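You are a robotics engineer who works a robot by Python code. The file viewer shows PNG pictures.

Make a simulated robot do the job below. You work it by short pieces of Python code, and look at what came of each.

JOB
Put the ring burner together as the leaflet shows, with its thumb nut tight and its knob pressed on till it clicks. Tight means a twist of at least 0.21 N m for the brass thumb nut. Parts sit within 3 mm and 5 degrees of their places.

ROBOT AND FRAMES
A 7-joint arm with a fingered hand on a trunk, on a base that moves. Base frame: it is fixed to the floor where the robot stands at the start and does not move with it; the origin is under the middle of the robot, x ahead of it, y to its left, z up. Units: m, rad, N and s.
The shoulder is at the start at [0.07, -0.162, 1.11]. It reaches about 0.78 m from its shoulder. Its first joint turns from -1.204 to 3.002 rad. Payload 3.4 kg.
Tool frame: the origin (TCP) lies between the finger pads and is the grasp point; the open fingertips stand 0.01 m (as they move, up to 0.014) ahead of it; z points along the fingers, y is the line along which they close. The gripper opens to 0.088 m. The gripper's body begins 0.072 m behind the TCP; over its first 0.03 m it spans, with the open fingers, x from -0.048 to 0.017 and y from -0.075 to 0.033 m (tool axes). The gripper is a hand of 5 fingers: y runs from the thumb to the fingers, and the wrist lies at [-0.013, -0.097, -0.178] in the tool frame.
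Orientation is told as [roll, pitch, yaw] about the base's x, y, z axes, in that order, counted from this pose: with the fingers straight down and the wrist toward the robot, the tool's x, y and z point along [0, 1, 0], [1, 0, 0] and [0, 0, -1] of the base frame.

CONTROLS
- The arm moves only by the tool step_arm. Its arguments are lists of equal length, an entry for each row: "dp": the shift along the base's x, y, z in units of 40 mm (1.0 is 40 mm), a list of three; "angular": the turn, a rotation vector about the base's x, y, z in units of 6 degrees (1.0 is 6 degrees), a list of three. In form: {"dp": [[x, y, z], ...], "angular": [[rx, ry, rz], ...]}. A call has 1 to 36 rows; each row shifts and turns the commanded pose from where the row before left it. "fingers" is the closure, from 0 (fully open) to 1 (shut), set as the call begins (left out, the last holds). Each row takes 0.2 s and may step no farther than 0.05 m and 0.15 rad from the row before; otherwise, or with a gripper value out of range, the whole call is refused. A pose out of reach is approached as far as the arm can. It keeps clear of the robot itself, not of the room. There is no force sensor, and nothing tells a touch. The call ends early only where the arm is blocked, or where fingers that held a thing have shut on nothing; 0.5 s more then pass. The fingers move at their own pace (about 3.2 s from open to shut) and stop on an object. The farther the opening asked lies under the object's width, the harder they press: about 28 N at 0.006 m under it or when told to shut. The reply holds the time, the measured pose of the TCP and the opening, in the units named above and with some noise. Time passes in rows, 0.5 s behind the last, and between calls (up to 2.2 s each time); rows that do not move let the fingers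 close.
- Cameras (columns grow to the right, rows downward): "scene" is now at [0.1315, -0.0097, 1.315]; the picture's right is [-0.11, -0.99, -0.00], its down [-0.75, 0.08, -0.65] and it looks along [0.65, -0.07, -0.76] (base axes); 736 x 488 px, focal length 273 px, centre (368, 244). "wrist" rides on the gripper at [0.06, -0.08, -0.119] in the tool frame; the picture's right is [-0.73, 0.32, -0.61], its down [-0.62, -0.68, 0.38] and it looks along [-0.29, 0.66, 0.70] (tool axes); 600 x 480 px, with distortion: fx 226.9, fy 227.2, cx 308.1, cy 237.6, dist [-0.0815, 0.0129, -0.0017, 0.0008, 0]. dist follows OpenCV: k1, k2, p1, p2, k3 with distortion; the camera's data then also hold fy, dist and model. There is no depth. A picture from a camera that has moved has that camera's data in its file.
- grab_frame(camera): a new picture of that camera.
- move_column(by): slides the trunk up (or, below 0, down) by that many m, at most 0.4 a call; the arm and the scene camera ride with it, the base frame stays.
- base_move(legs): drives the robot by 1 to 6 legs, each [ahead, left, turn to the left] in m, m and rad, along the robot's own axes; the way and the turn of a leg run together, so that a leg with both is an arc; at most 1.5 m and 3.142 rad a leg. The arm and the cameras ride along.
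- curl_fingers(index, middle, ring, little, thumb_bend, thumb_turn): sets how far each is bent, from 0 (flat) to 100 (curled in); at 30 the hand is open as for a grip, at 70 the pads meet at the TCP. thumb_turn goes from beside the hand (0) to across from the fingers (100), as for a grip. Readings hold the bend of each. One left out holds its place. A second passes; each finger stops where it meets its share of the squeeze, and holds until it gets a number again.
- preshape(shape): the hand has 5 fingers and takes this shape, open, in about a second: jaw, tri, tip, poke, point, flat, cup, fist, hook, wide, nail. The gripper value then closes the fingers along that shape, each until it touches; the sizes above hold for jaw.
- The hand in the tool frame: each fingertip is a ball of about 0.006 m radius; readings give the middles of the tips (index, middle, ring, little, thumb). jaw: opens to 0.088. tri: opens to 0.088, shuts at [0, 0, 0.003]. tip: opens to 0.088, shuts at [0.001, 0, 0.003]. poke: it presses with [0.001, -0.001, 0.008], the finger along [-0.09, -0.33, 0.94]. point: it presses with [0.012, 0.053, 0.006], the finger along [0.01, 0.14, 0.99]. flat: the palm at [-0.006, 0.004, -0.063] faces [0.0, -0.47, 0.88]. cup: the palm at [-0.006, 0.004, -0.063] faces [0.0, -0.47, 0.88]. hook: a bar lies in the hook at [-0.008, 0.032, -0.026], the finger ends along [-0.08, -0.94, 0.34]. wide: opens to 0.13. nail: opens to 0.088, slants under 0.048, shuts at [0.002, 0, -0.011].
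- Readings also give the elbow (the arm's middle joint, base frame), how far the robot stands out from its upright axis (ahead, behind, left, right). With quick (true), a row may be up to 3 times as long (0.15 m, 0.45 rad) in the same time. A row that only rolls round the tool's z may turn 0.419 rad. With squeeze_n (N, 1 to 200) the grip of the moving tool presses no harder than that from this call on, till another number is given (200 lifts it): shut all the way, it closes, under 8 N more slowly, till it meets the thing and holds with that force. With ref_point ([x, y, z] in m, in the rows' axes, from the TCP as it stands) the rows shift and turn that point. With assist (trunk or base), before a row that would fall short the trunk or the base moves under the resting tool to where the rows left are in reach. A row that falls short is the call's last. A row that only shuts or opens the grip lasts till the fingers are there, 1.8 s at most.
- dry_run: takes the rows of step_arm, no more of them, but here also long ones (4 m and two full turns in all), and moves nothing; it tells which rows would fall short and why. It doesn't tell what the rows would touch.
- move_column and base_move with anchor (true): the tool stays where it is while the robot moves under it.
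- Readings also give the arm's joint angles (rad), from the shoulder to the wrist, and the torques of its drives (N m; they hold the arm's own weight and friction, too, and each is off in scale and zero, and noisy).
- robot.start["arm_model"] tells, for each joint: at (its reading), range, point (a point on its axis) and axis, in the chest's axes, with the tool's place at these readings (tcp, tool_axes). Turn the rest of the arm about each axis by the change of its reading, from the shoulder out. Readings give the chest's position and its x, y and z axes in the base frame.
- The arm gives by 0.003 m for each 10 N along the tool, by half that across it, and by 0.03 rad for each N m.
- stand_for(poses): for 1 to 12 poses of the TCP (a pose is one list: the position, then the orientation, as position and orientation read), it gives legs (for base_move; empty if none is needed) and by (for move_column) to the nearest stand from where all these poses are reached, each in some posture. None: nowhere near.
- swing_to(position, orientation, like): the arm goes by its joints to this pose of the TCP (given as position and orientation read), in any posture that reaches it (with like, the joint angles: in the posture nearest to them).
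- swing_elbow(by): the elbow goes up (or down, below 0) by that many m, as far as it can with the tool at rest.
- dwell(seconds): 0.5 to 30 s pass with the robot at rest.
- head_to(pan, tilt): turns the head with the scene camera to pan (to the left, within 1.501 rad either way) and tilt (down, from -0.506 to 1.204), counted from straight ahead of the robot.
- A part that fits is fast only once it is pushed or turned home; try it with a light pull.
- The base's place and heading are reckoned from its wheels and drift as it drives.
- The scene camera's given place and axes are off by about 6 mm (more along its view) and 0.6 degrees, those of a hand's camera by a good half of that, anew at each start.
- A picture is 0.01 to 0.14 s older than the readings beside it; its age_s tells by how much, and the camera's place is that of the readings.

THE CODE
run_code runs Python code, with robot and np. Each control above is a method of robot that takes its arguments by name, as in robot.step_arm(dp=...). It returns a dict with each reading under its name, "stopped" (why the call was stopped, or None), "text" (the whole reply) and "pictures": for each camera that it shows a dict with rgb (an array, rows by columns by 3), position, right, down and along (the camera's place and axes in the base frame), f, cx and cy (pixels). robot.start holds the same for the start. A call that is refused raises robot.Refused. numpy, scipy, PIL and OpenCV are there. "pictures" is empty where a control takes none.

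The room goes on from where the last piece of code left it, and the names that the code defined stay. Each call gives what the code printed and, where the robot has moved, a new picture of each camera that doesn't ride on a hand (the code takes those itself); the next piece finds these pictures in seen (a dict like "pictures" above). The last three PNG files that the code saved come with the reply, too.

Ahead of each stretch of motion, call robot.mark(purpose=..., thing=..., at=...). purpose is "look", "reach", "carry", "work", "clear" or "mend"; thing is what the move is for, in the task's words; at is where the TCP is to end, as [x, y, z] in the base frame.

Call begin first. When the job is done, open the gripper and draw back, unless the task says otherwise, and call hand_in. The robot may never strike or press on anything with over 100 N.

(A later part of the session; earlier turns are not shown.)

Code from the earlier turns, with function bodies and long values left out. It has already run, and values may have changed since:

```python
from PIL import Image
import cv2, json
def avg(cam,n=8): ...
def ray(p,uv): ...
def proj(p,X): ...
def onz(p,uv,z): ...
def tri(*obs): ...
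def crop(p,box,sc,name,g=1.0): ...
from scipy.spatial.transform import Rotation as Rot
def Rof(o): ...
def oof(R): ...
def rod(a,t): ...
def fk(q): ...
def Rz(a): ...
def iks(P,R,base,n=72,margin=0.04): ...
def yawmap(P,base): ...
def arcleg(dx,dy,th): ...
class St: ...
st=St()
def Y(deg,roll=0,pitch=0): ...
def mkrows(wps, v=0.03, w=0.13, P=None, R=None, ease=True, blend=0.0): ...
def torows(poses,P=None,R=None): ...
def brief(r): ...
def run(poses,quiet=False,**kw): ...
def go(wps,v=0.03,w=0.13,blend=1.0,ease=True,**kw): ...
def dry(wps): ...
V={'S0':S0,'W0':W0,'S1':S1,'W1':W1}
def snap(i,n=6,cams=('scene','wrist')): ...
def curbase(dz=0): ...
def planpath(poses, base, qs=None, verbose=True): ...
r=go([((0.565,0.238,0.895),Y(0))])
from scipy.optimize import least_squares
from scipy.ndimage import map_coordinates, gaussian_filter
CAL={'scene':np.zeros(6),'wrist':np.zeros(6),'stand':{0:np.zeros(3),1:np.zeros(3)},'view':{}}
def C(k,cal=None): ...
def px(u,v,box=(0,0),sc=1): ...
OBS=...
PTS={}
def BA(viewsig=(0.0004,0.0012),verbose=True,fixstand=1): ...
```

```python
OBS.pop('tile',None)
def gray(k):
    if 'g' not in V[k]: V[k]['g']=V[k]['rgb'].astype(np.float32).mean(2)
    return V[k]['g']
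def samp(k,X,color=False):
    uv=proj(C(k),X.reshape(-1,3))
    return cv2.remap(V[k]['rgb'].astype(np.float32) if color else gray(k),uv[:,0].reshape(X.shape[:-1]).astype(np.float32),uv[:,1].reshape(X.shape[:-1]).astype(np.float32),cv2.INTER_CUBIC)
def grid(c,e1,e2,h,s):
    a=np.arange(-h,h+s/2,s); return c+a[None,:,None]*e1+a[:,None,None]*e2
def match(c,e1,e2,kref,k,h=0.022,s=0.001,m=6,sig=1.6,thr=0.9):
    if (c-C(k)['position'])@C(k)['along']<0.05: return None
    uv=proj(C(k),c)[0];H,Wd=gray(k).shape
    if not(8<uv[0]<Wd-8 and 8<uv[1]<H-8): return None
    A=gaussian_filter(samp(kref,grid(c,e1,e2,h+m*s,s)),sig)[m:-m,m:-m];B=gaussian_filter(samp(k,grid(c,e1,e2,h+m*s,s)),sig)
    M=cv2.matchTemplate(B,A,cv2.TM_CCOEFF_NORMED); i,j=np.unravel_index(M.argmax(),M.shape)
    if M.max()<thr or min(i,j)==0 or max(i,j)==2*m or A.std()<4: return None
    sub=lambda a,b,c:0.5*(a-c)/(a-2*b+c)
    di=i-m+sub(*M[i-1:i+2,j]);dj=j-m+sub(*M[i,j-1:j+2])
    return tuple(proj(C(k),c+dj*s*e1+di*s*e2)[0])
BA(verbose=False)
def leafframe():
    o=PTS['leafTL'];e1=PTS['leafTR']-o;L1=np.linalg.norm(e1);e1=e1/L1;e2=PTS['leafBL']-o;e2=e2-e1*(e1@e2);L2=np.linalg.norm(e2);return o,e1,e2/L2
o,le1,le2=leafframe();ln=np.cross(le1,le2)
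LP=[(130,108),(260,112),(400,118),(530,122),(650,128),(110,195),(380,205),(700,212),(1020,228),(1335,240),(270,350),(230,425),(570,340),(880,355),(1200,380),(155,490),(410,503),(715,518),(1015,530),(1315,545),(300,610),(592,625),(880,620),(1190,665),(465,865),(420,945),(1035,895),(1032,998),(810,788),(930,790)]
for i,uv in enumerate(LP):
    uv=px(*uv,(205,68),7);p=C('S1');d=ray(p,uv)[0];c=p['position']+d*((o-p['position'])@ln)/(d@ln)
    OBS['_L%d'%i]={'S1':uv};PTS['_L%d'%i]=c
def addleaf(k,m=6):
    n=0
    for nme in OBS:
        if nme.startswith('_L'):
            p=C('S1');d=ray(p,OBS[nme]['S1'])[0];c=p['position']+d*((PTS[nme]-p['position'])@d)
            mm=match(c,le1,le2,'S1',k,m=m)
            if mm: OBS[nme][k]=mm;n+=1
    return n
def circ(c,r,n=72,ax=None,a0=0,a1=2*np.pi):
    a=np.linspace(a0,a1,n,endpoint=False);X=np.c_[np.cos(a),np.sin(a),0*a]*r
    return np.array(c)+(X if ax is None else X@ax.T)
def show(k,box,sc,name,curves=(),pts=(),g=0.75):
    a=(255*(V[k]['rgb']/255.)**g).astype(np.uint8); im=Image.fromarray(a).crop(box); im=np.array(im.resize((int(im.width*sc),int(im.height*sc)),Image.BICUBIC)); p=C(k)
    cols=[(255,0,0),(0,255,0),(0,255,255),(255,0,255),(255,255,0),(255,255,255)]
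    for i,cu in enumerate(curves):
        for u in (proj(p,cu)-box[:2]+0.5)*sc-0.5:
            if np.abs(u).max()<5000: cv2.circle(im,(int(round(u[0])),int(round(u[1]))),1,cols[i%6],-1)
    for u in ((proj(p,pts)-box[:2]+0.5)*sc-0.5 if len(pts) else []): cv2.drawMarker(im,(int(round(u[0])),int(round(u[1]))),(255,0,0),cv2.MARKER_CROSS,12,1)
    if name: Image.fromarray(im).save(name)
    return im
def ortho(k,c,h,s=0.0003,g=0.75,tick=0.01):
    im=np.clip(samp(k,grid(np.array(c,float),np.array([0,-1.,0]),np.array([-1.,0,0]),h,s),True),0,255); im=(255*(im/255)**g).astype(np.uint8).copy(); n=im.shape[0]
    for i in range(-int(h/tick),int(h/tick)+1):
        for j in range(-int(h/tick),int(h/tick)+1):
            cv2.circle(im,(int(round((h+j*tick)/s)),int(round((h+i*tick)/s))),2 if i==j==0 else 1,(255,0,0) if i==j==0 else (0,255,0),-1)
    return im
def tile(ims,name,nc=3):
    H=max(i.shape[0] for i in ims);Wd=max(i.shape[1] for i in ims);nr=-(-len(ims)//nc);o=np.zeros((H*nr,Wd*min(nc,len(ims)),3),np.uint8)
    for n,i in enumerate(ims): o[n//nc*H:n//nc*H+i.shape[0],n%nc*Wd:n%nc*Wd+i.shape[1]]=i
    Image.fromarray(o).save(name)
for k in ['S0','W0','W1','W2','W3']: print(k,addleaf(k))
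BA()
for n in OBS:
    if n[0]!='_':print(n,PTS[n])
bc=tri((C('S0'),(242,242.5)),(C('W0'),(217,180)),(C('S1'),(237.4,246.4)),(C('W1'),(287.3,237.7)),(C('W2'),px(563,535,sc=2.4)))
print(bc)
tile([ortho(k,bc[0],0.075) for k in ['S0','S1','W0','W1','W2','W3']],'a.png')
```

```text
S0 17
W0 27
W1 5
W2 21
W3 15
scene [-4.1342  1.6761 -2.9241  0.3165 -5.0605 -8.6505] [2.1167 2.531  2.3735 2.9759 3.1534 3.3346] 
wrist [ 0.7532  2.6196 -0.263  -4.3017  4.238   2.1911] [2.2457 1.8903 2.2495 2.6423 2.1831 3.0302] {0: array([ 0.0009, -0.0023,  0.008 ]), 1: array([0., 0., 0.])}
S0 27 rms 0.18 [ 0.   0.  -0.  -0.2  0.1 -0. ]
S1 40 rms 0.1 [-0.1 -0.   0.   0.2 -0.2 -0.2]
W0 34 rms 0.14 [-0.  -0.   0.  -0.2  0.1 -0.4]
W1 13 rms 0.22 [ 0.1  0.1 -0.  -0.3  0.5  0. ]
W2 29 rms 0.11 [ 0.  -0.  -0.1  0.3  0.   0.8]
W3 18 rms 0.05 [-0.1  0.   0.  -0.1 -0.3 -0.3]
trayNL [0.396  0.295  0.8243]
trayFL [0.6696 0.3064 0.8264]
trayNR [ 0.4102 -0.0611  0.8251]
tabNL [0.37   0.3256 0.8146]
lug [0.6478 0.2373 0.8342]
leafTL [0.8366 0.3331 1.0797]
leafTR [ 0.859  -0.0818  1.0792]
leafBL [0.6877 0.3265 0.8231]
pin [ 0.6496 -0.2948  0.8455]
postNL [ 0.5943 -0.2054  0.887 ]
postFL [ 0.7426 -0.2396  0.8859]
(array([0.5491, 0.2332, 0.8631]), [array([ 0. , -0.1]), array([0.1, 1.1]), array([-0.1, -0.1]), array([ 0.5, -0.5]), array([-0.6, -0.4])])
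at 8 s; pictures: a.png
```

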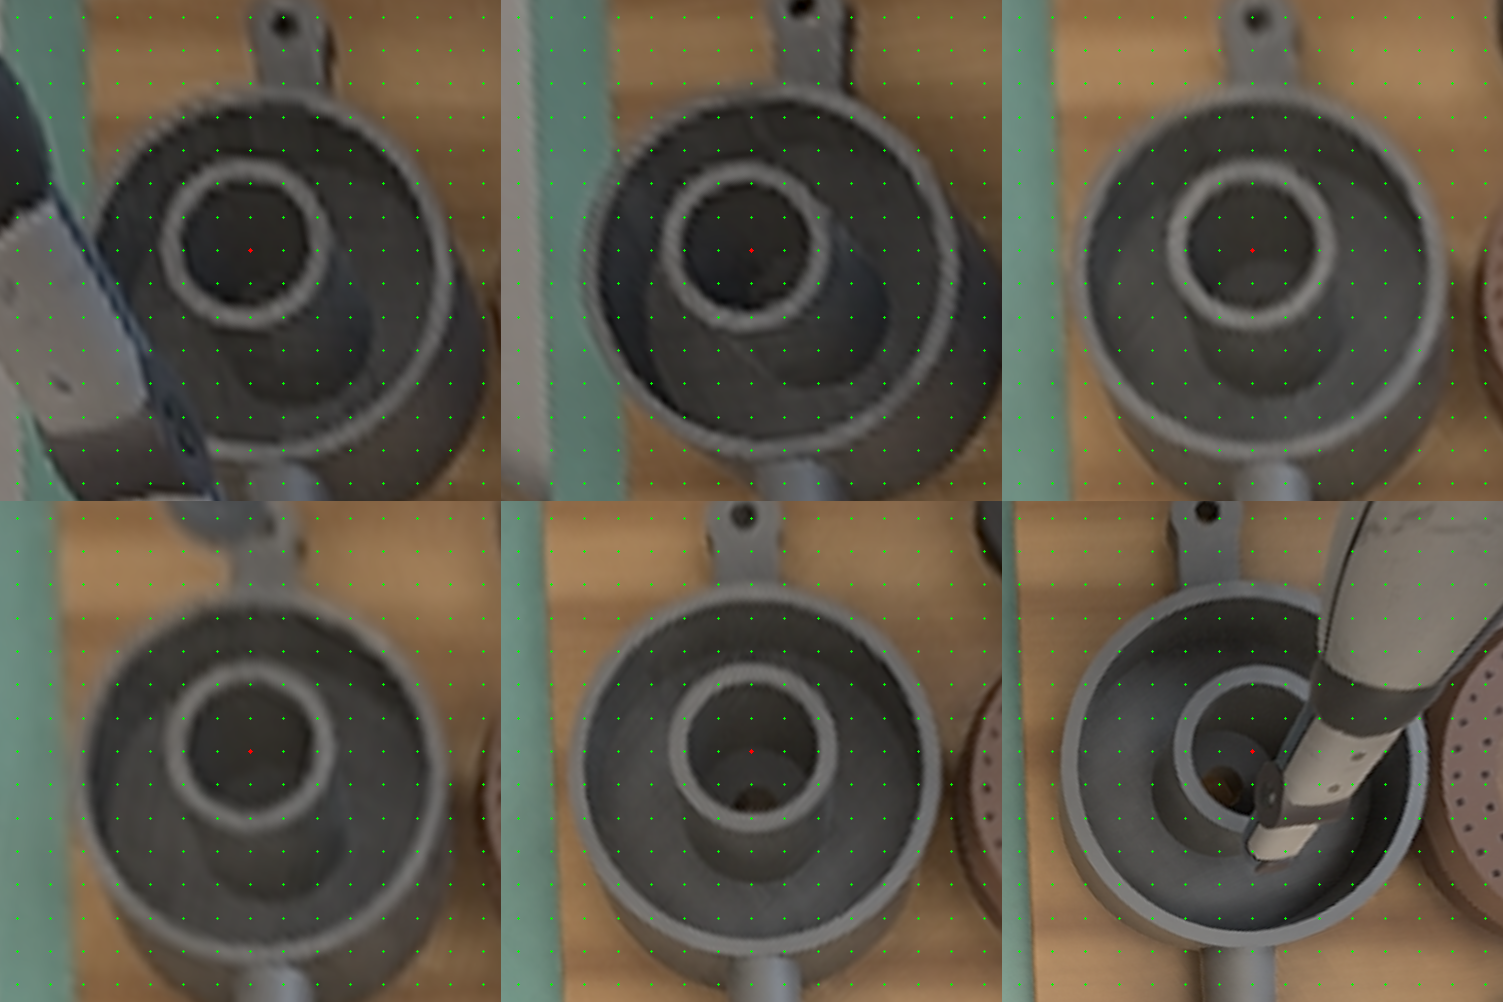

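```python
def edges(k,X,X2,rng=3,sign=0,minG=3):
    # X: model points, X2: points shifted outward; returns found pixel, normal, ok
    p=C(k);u=proj(p,X);t=np.gradient(u,axis=0);t/=np.linalg.norm(t,axis=1,keepdims=True)+1e-12;n=np.c_[t[:,1],-t[:,0]]
    n*=np.sign(((proj(p,X2)-u)*n).sum(1))[:,None]
    s=np.arange(-rng-1,rng+1.01,0.2);G=u[:,None]+s[None,:,None]*n[:,None]
    if 'sm' not in V[k]: V[k]['sm']=cv2.GaussianBlur(V[k]['rgb'].astype(np.float32),(0,0),0.5)
    I=np.mean([cv2.remap(V[k]['sm'],(G[...,0]+d*t[:,:1]).astype(np.float32),(G[...,1]+d*t[:,1:]).astype(np.float32),cv2.INTER_CUBIC) for d in(-.7,0,.7)],0)
    D=I[:,6:]-I[:,:-6];ss=s[3:-3]
    g=np.linalg.norm(D,axis=2)/1.7 if np.ndim(sign)==0 and sign==0 else (D.mean(2)*sign if np.ndim(sign)==0 else D@np.array(sign))
    j=(g*np.exp(-0.5*(ss/(rng*1.2))**2)).argmax(1);ar=np.arange(len(u))
    for _ in range(3): j=np.clip(j,1,len(ss)-2); j=j+np.stack([g[ar,j-1],g[ar,j],g[ar,j+1]],1).argmax(1)-1
    H,Wd=V[k]['rgb'].shape[:2]
    ok=(g[ar,j]>minG)&(j>1)&(j<len(ss)-2)&(u[:,0]>3)&(u[:,0]<Wd-3)&(u[:,1]>3)&(u[:,1]<H-3)
    return u+ss[j][:,None]*n,n,ok
def fitmodel(model,x0,views,rngs=(3,2,1.5),prior=None,verbose=True):
    # model(x,k) -> list of (X,Xout,sign)
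    x=np.array(x0,float);x00=x.copy()
    for rng in rngs:
        E={k:[edges(k,a,b,rng,s) for a,b,s in model(x,k)] for k in views};Cs={k:C(k) for k in views}
        def fr(x,k): return np.concatenate([((proj(Cs[k],m[0])-e[0])*e[1]).sum(1)[e[2]] for m,e in zip(model(x,k),E[k])])
        def f(x): return np.concatenate([fr(x,k) for k in views]+([(x-x00)/np.array(prior)*0.1] if prior is not None else []))
        x=least_squares(f,x,loss='cauchy',f_scale=0.25*rng/1.5,x_scale=0.001).x
    if verbose: print({k:(int((np.abs(fr(x,k))<0.6).sum()),round(float(np.median(np.abs(fr(x,k)))),2)) for k in views})
    return x
def ce(c,r,s,n=72,ax=None,a0=0,a1=2*np.pi): return (circ(c,r,n,ax,a0,a1),circ(c,r+0.001,n,ax,a0,a1),s)
def near(k,c,r,s,half=1.2,n=36,far=False):
    d=C(k)['position']-c;a=np.arctan2(d[1],d[0])+(np.pi if far else 0);return ce(c,r,s,n,None,a-half,a+half)
def mbody(x,k): return [ce([x[0],x[1],x[2]],x[4],-1),ce([x[0],x[1],x[2]],x[5],1),ce([x[0],x[1],x[3]],x[6],0),ce([x[0],x[1],x[3]],x[7],1)]
vs=['S0','S1','W0','W1','W2','W3']
xb=fitmodel(mbody,[0.549,0.234,0.865,0.857,0.025,0.02,0.055,0.05],vs);print(xb)
ft=np.array(st.r['fingertips']);Rt=Rof(st.r['orientation']);fw=np.array(st.r['position'])+ft@Rt.T
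def ball(k,c,r):
    d=c-C(k)['position'];d/=np.linalg.norm(d);a=np.cross(d,[0.1,0.2,1]);a/=np.linalg.norm(a);return circ(c,r,24,np.c_[a,np.cross(d,a),d])
show('W3',(170,200,410,460),5,'a.png',[m[0] for m in mbody(xb,'W3')]+[ball('W3',f,0.006) for f in fw])
show('S3',(190,190,290,290),10,'b.png',[m[0] for m in mbody(xb,'W3')]+[ball('S3',f,0.006) for f in fw])
```

```text
{'S0': (262, 0.1), 'S1': (288, 0.1), 'W0': (288, 0.1), 'W1': (288, 0.1), 'W2': (288, 0.1), 'W3': (215, 0.1)}
[0.5481 0.2328 0.8662 0.8562 0.0249 0.0196 0.0524 0.0524]
at 8 s; pictures: a.png, b.png
```

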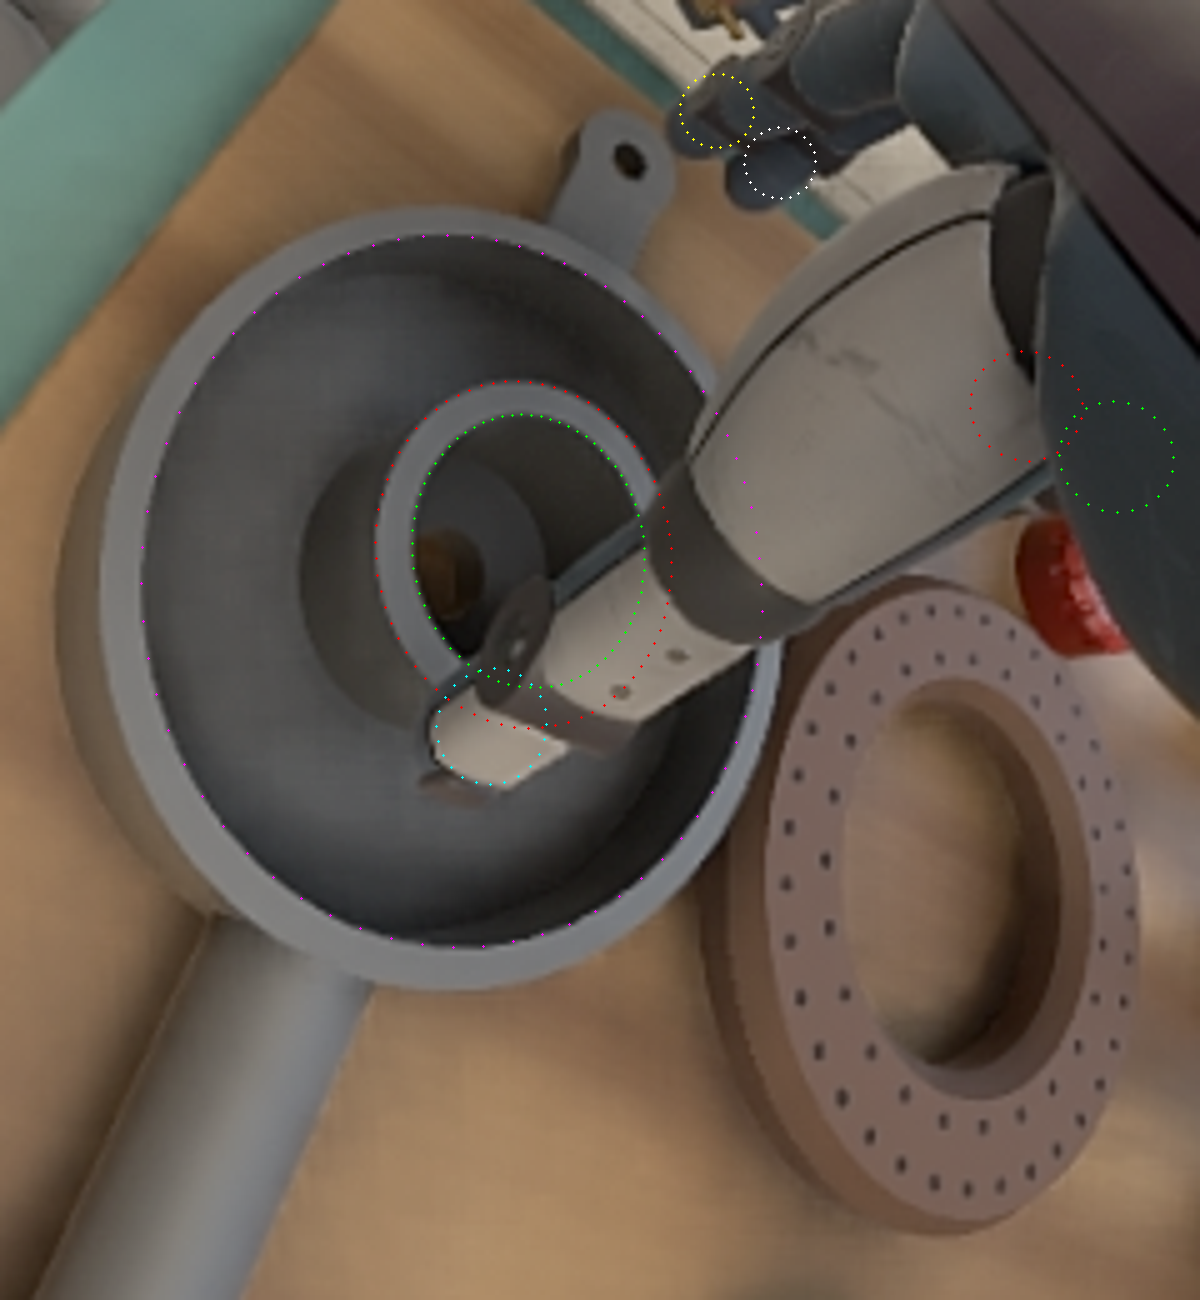

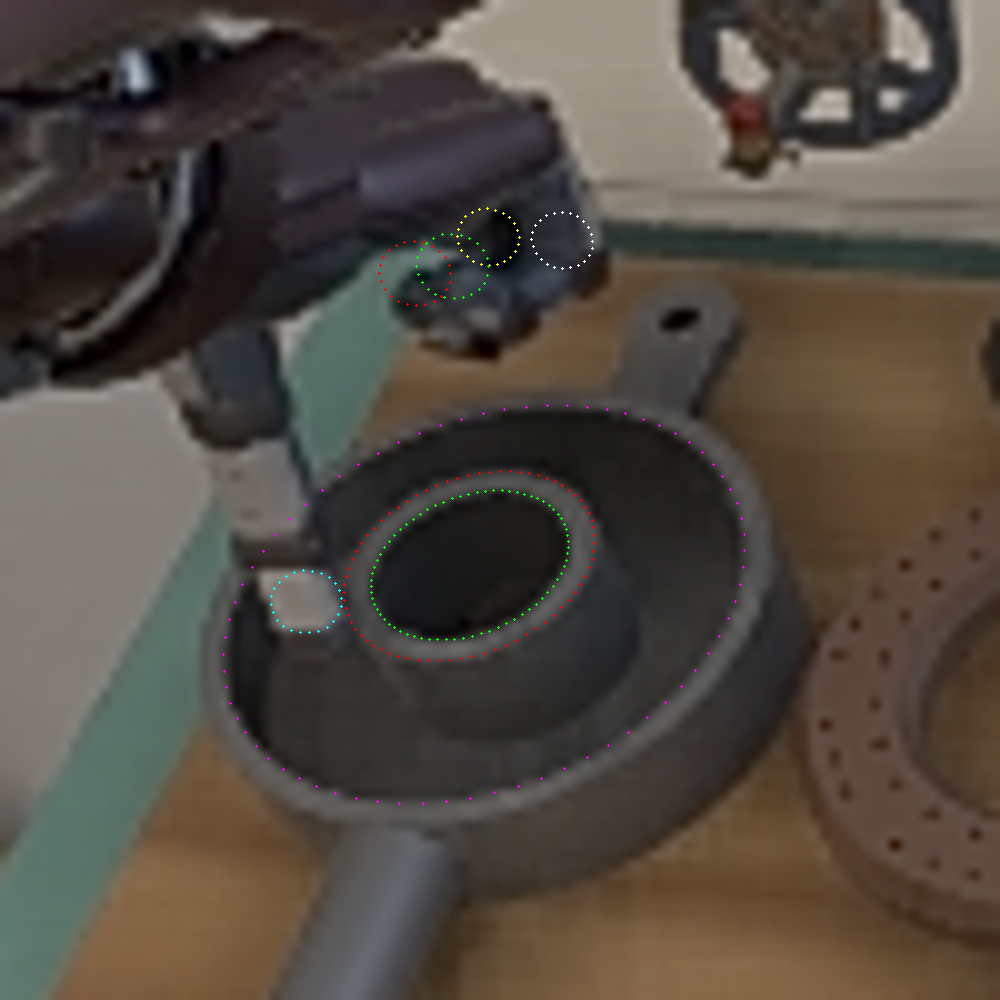

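```python
cb=xb[:2]
print('floor',fitmodel(lambda x,k:[near(k,np.r_[cb,x[0]],0.025,1,0.9)],[0.836],['W2','W3','W0']))
print('rim outer',fitmodel(lambda x,k:[near(k,np.r_[cb,0.8562],x[0],-1,0.9)],[0.0575],['W2','W3','W0','S1'],rngs=(1.5,1.5)))
c=onz(C('S1'),px(835,347,(170,205),6.5),0.843)[0];print(c)
tile([ortho(k,c,0.075) for k in ['S0','S1','W0','W1','W2','W3']],'a.png')
c2=onz(C('S1'),px(730,642,(170,205),6.5),0.845)[0];print(c2)
c3=onz(C('S1'),px(845,125,(170,205),6.5),0.84)[0];print(c3)
c4=onz(C('S1'),px(1011,157,(170,205),6.5),0.848)[0];print(c4)
tile([ortho(k,cc,0.04,0.00025) for cc in (c2,c3,c4) for k in ['S0','S1','W0','W2']],'b.png',4)
tile([ortho(k,(0.63,-0.29,0.827),0.18,0.0005,tick=0.02) for k in ['S0','W1']],'c.png',4)
```

```text
{'W2': (36, 0.11), 'W3': (36, 0.12), 'W0': (36, 0.11)}
floor [0.8371]
{'W2': (34, 0.1), 'W3': (34, 0.11), 'W0': (35, 0.1), 'S1': (36, 0.1)}
rim outer [0.0575]
[0.5499 0.1071 0.843 ]
[0.4439 0.1065 0.845 ]
[0.6479 0.1329 0.84  ]
[0.6337 0.0674 0.848 ]
at 8 s; pictures: a.png, b.png, c.png
```

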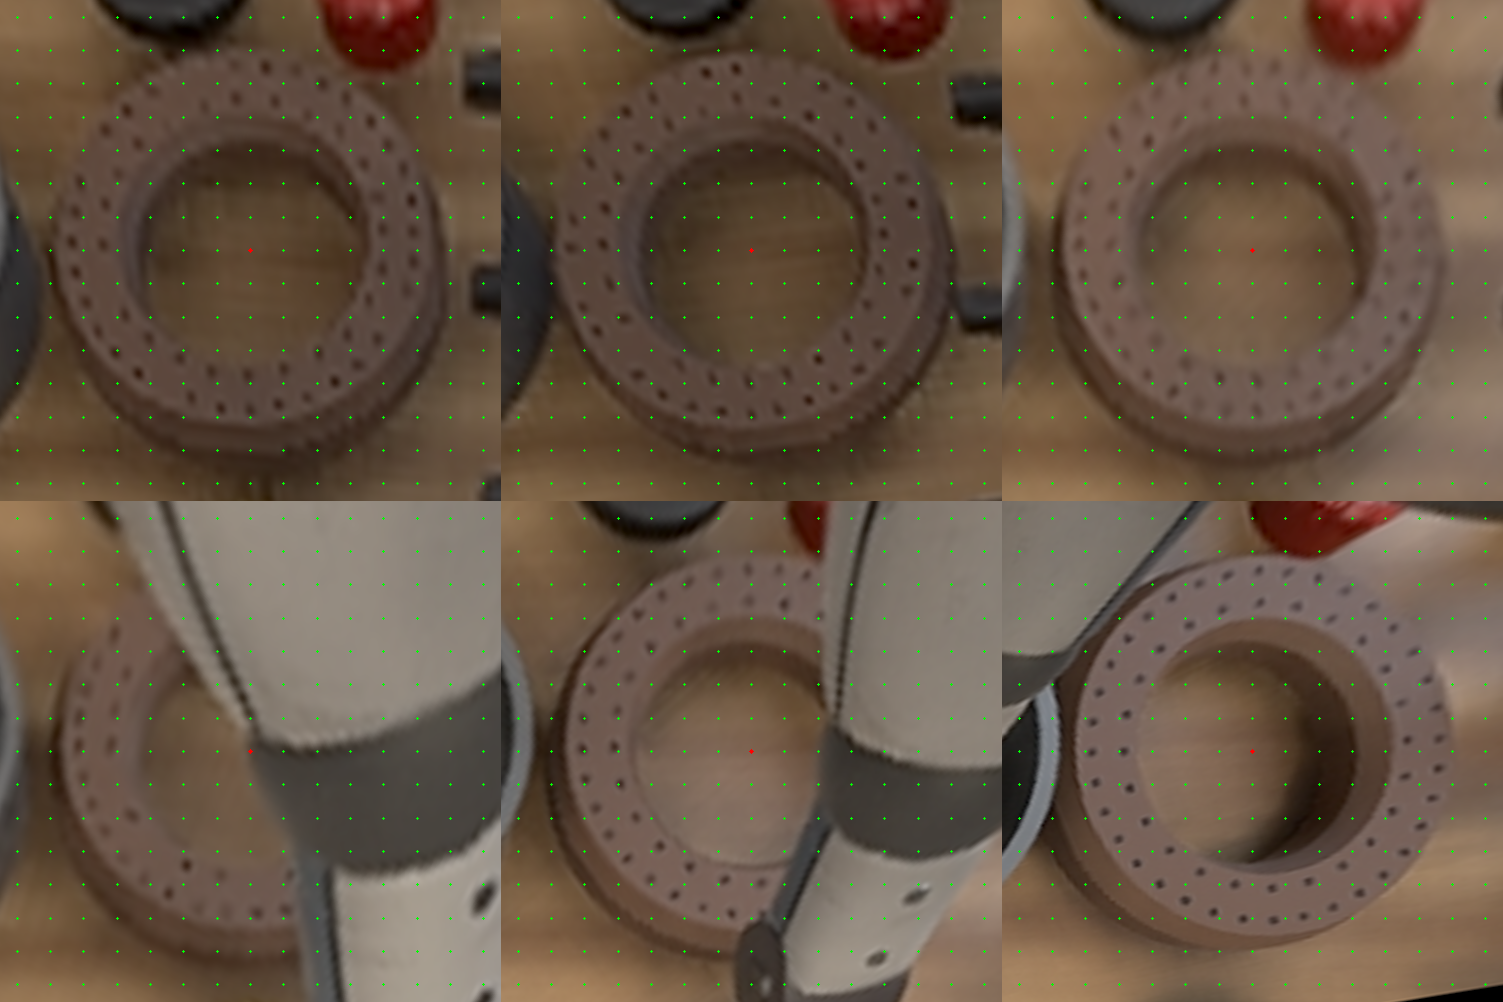

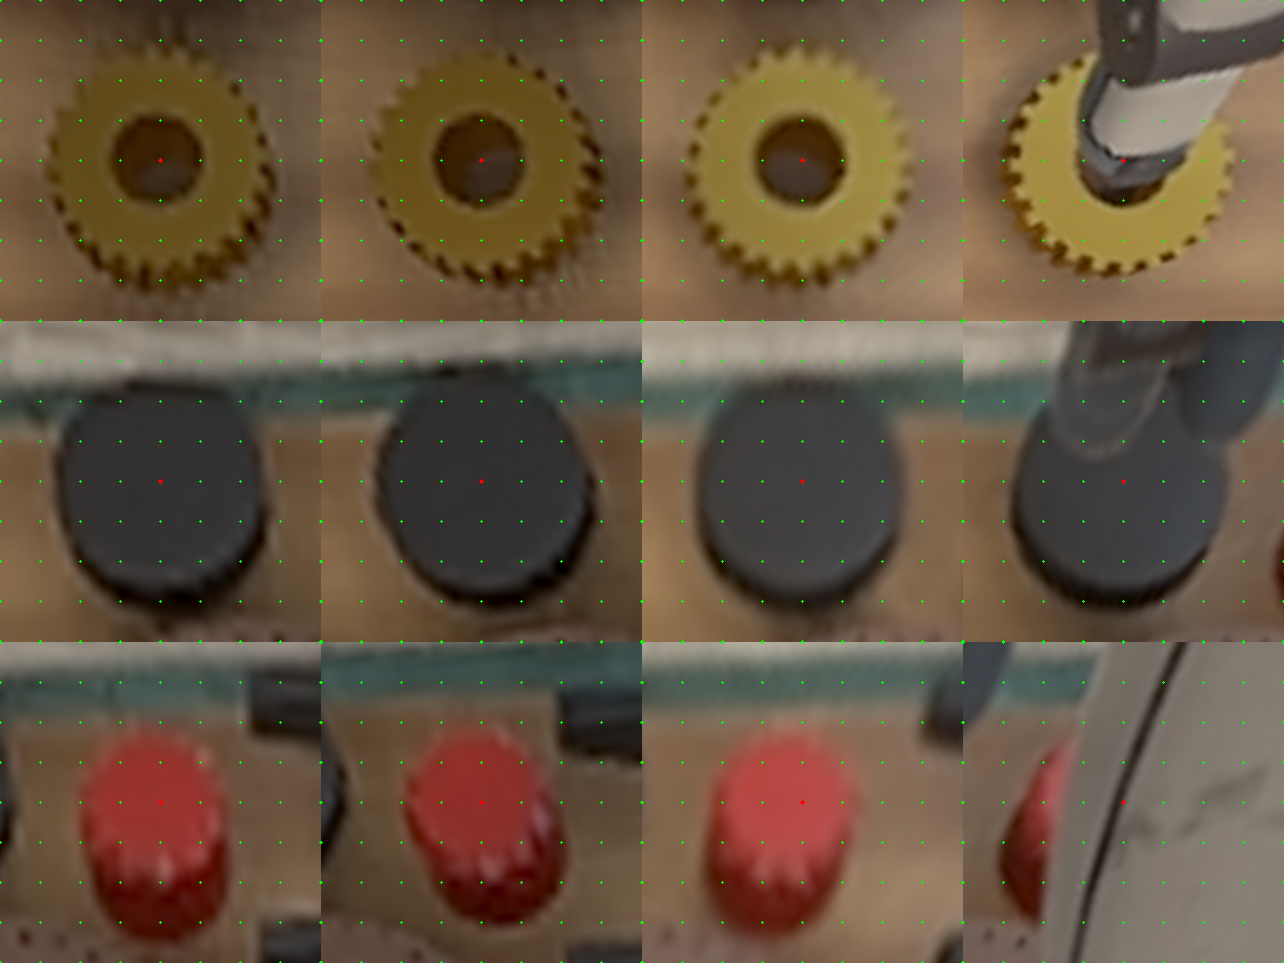

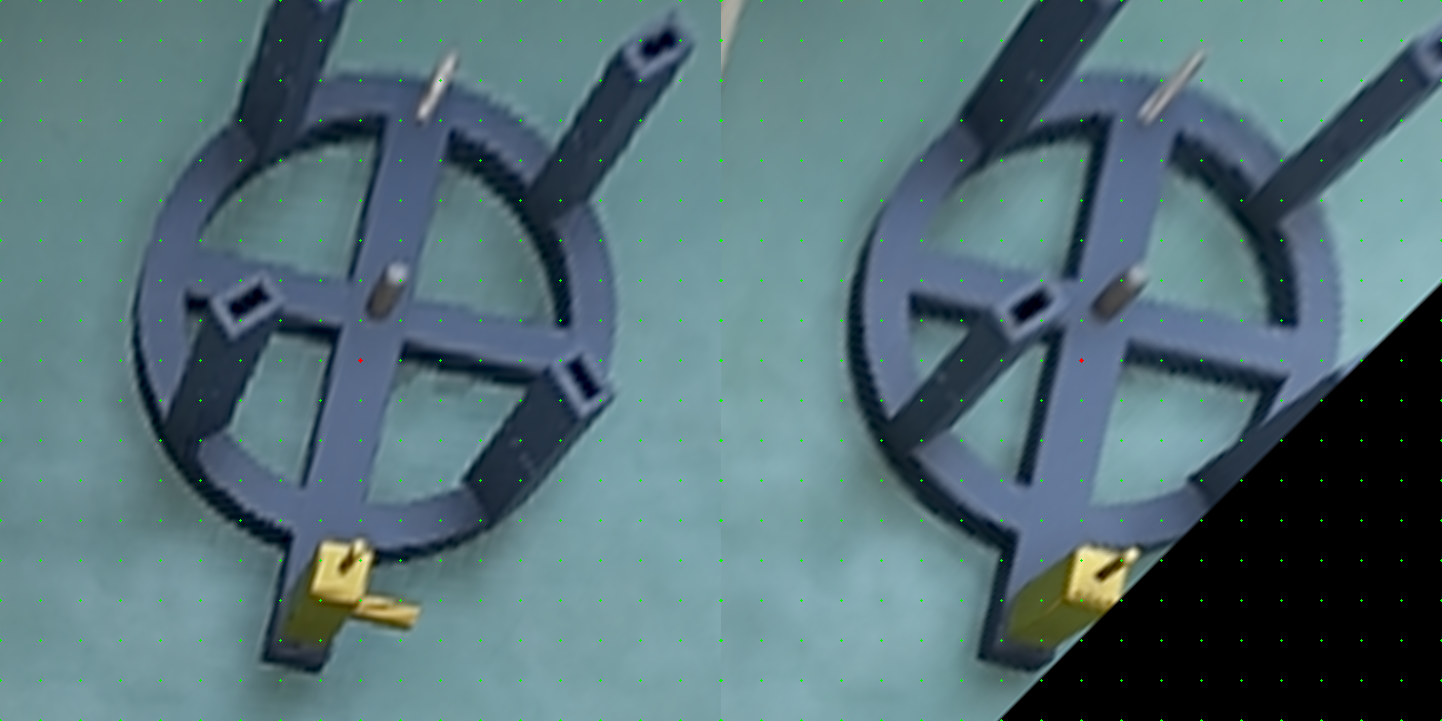

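```python
st.P=st.P+[0.0012,0.0017,0.0003]
robot.mark(purpose='reach',thing='burner body',at=[0.548,0.233,0.853])
r=go([((0.548,0.233,0.888),Y(2.6),0.006),((0.548,0.233,0.876),None,0.008)],fingers=0.24)
snap(4);print(r['fingertips'])
def tips(k):
    r=V[k]['r'];return np.array(r['position'])+np.array(r['fingertips'])@Rof(r['orientation']).T
def balls(k,which=(0,1,4)): return [np.vstack([ball(k,tips(k)[i],0.006) for i in which])]
xb[6]=0.0575
show('W4',(150,180,430,460),4,'a.png',[m[0] for m in mbody(xb,'W3')]+balls('W4'))
show('S4',(190,190,290,290),9,'b.png',[m[0] for m in mbody(xb,'W3')]+balls('S4'))
```

```text
t 10.4 P [0.547, 0.2308, 0.8748] err mm [-1.  -2.2 -1.2] ori [-0.1  0.1  2.5] w 0.0663 stop None
[[0.0077, 0.0397, 0.0032], [-0.0072, 0.0387, 0.0032], [-0.0208, -0.0062, -0.0467], [-0.0296, -0.0073, -0.0523], [0.0001, -0.0396, 0.001]]
at 10 s; pictures: scene, a.png, b.png
```

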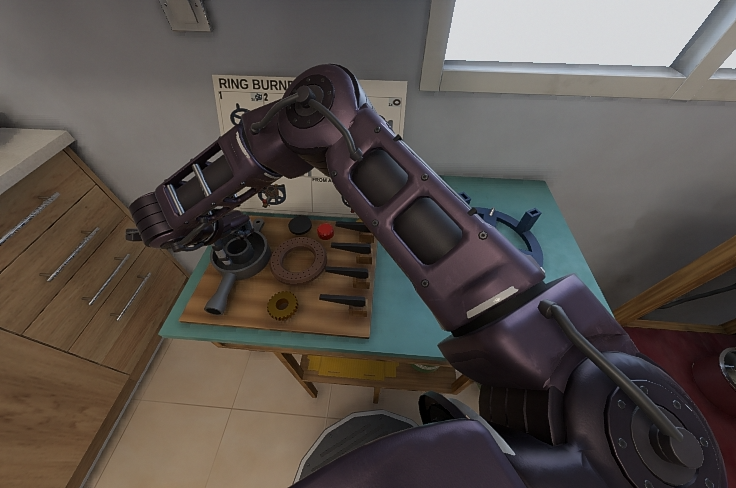

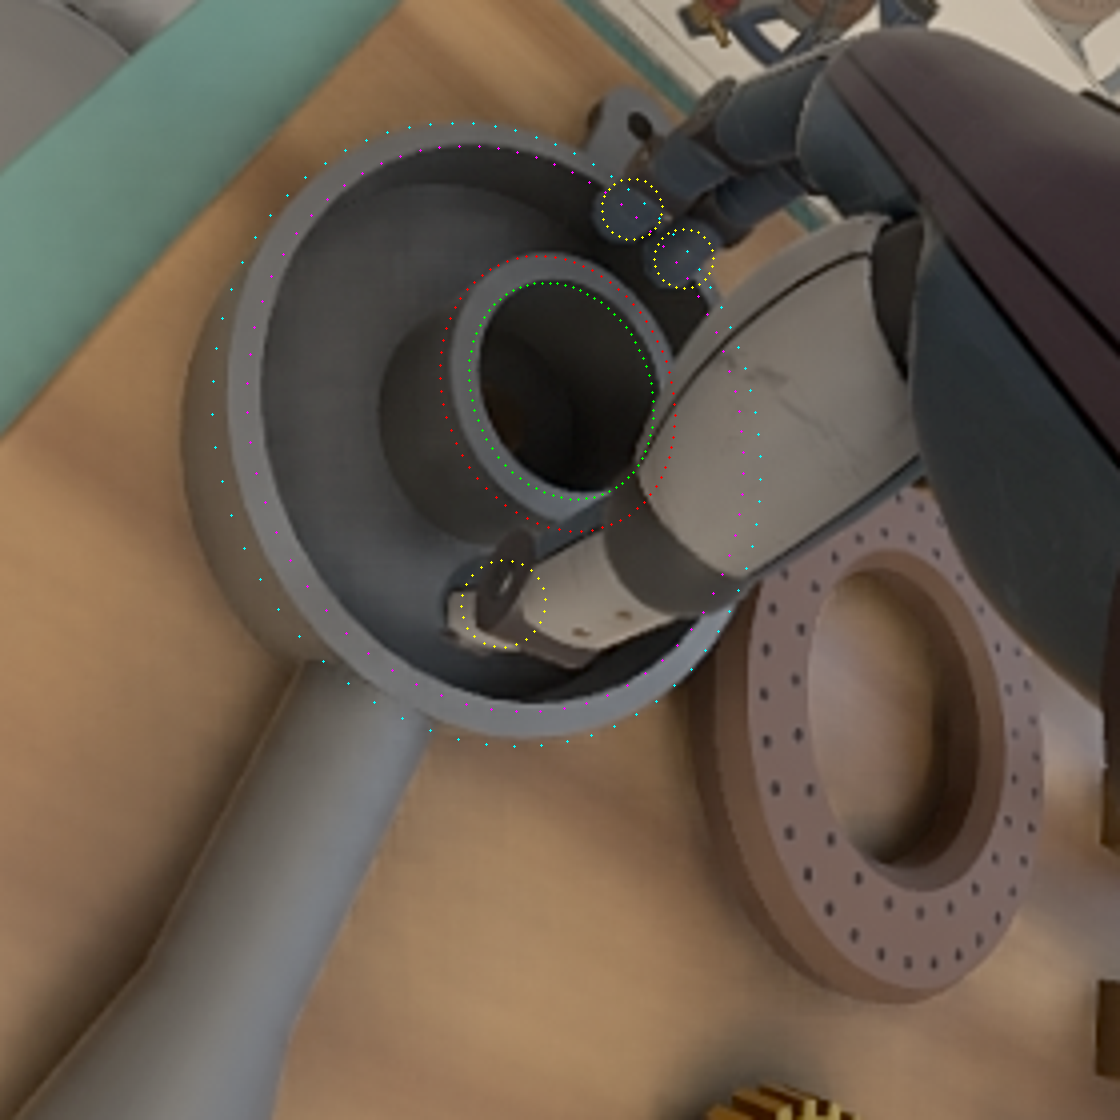

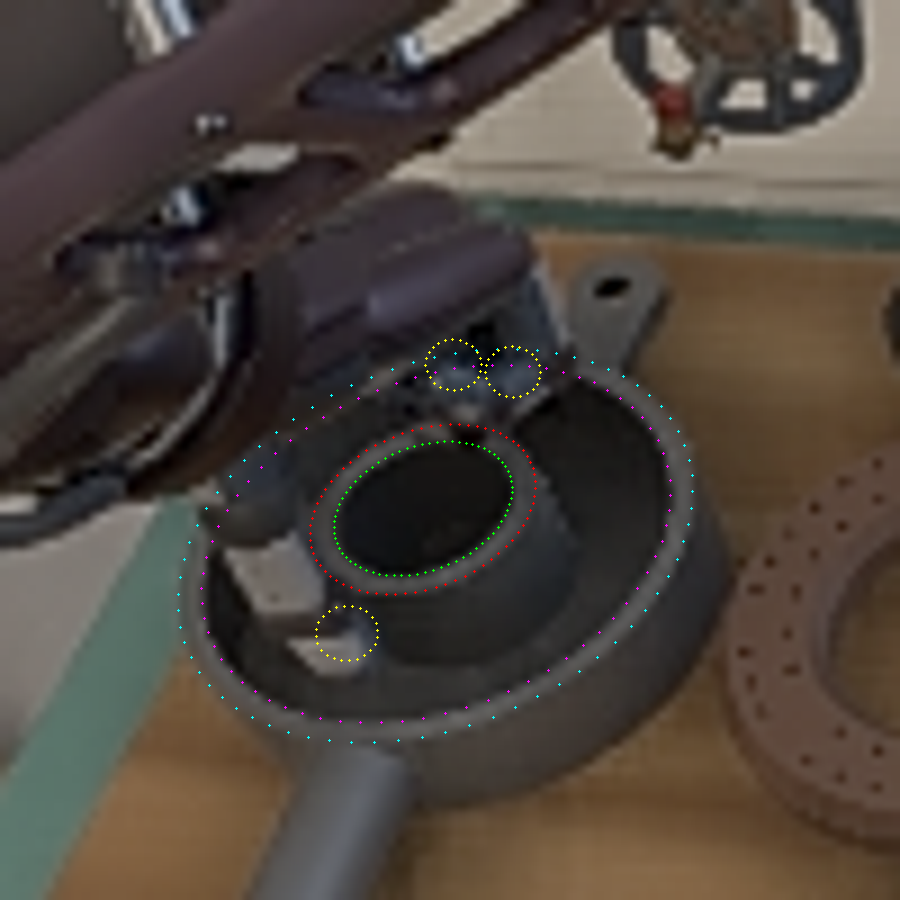

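```python
def mbodyT(x,k,ax=None):
    c=np.array(x[:3]);zz=np.array([0,0,1.]) if ax is None else ax[:,2]
    return [ce(c,0.0249,-1,ax=ax),ce(c,0.0196,1,ax=ax),ce(c-0.01*zz,0.0524,1,ax=ax),ce(c-0.01*zz,0.0575,0,ax=ax)]
for k in ['W2','W3','W4']:
    x=fitmodel(mbodyT,xb[:3],[k],rngs=(5,3,1.5) if k=='W4' else (1.5,1.5));print(k,(x-xb[:3])*1000)
    r=V[k]['r'];Rt=Rof(r['orientation']);print('cam in tool',Rt.T@(V[k]['position']-r['position']))
    b=np.array(r['chest axes']).T;p,R,_,_=fk(r['joint angles']);print('fk',(b@p+r['chest position']-r['position'])*1000, V[k]['age_s'])
for i in range(4): print(robot.grab_frame(camera='wrist')['pictures']['wrist']['position'])
print(addleaf('W4',m=9))
```

```text
{'W2': (280, 0.11)}
W2 [ 0.0859 -0.0666 -0.1119]
cam in tool [ 0.0603 -0.0803 -0.119 ]
fk [-1.5058  0.7066 -1.4088] 0.103
{'W3': (214, 0.11)}
W3 [0.0068 0.0252 0.0531]
cam in tool [ 0.0593 -0.0812 -0.12  ]
fk [ 0.2381 -0.2113  0.7255] 0.084
{'W4': (222, 0.1)}
W4 [ 2.068  -1.1365 -0.2951]
cam in tool [ 0.06   -0.0796 -0.121 ]
fk [-0.6524  1.1271  0.8073] 0.09
[0.465  0.2874 0.9958]
[0.465  0.2874 0.9958]
[0.465  0.2874 0.9958]
[0.465  0.2874 0.9958]
17
at 10 s; pictures: none, as the robot has not moved
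```

```python
r=go([((0.549,0.233,0.854),None,0.01)])
def hold(n=1,**kw): return run([(st.P.copy(),st.R.copy())]*n,**kw)
r=hold(1,fingers=0.6)
print(r['text']);snap(5)
show('W5',(100,130,450,480),3.4,'a.png',balls('W5'))
```

```text
t 11.3 P [0.547, 0.2324, 0.8543] err mm [-2.  -0.6  0.3] ori [-0.1  0.2  2.5] w 0.0663 stop None
t 12.7 P [0.5473, 0.2322, 0.8546] err mm [-1.7 -0.8  0.6] ori [0.1 0.1 2.5] w 0.0359 stop None
clock: 12.7
position: [0.5473, 0.2322, 0.8546]
orientation: [0.001, 0.001, 0.043]
grip_width: 0.0359
shape: tri
bend: [51.0, 50.0, 98.0, 99.0, 55.0, 100.0]
fingertips: [[0.0079, 0.0271, 0.0025], [-0.0068, 0.0281, 0.003], [-0.0209, -0.0055, -0.0501], [-0.0299, -0.0069, -0.0546], [0.0013, -0.0277, 0.0028]]
joint angles: [1.751, -0.021, -2.122, 1.403, -1.899, 1.339, -1.037]
joint torques: [13.5, -0.31, 3.76, -2.16, -0.24, 0.21, -0.08]
elbow: [0.501, -0.0113, 1.1497]
joints allow a turn about the tool's z of: [0.698, -1.222]
trunk travel left (down, up): [-0.596, 0.344]
robot x, y, heading: [0.1185, -0.1219, 0.618]
stands out: [0.602, 0.261, 0.261, 0.261]
chest position: [0.1217, -0.1233, 1.1102]
chest axes: [[0.8162, 0.5778, -0.0013], [-0.5778, 0.8162, 0.0008], [0.0016, 0.0001, 1.0]]
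head pan, tilt: [-0.497, 0.901]
at 13 s; pictures: scene, a.png
```

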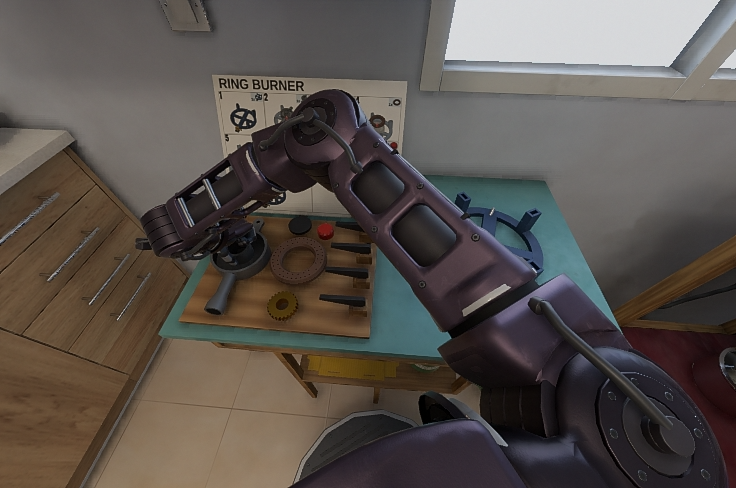

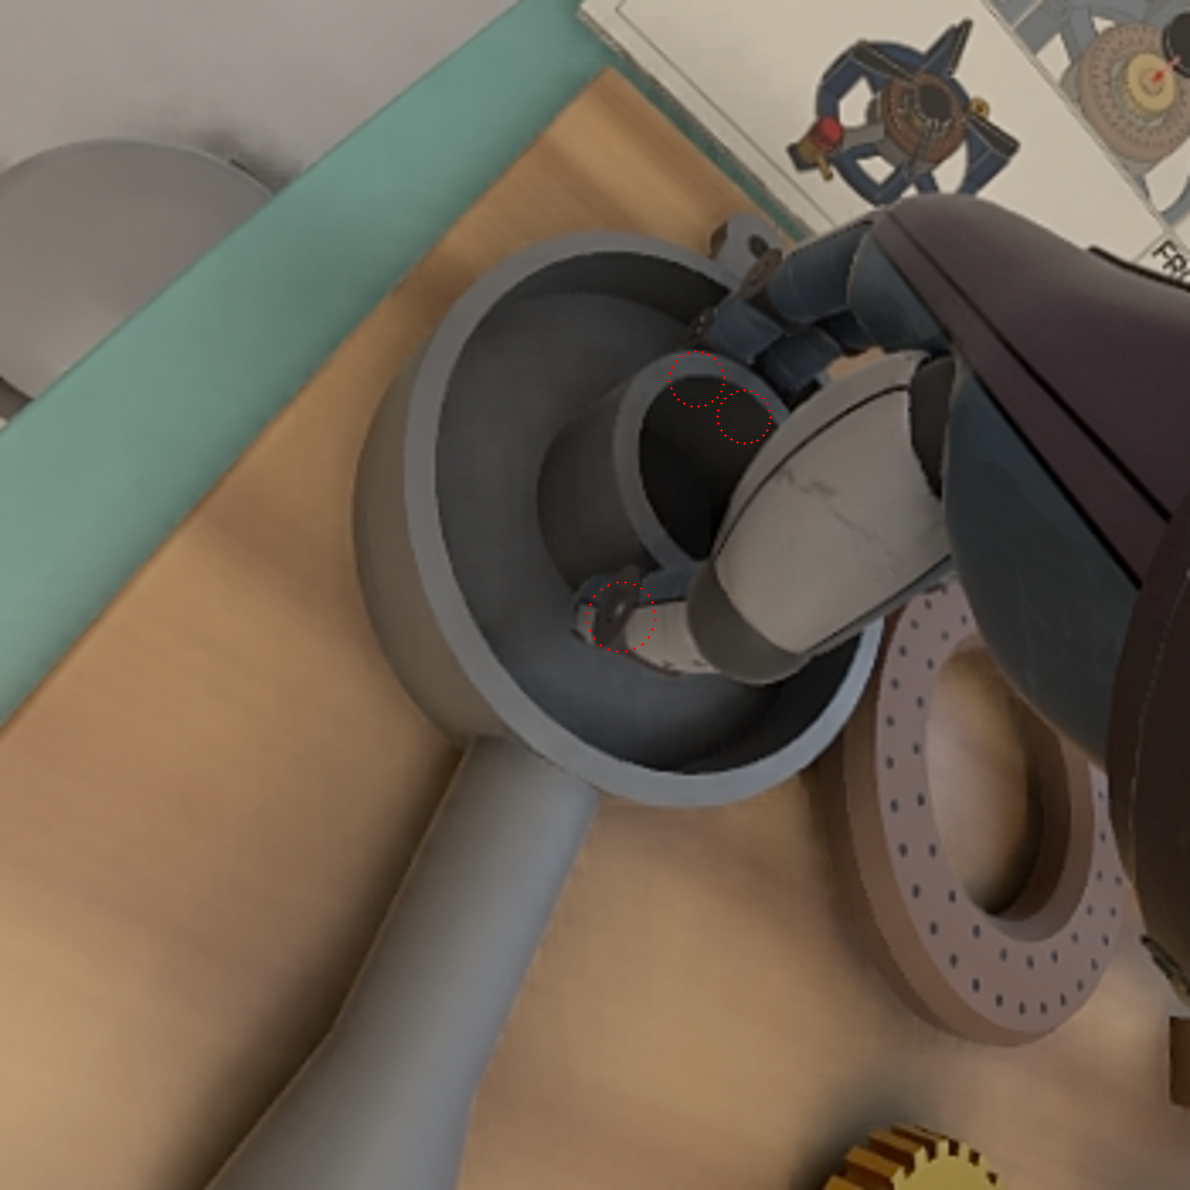

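```python
r=hold(1,fingers=1.0);print(r['fingertips'],r['bend'])
robot.mark(purpose='carry',thing='burner body',at=[0.651,-0.299,0.856])
r=go([((0.549,0.233,0.884),None,0.01)]);print(r['fingertips'],r['bend'],r['joint torques'])
snap(6)
show('W6',(100,130,450,480),3.4,'a.png',balls('W6'))
```

```text
t 13.3 P [0.5475, 0.2326, 0.8546] err mm [-1.5 -0.4  0.6] ori [0.  0.1 2.2] w 0.0356 stop None
[[0.0079, 0.0271, 0.0025], [-0.0079, 0.0271, 0.0028], [-0.0212, -0.0049, -0.0527], [-0.0305, -0.0057, -0.0576], [0.0013, -0.0277, 0.0028]] [51.0, 51.0, 100.0, 100.0, 55.0, 100.0]
t 14.7 P [0.5484, 0.2323, 0.8837] err mm [-0.6 -0.7 -0.3] ori [-0.1 -0.1  2.6] w 0.0337 stop None
[[0.0075, 0.0258, 0.003], [-0.0079, 0.0271, 0.0028], [-0.0219, -0.0036, -0.0554], [-0.0305, -0.0046, -0.0595], [-0.0014, -0.0266, 0.0031]] [51.0, 51.0, 100.0, 100.0, 55.0, 100.0] [17.02, 1.2, 4.77, -3.27, -0.85, 0.61, -0.02]
at 15 s; pictures: scene, a.png
```

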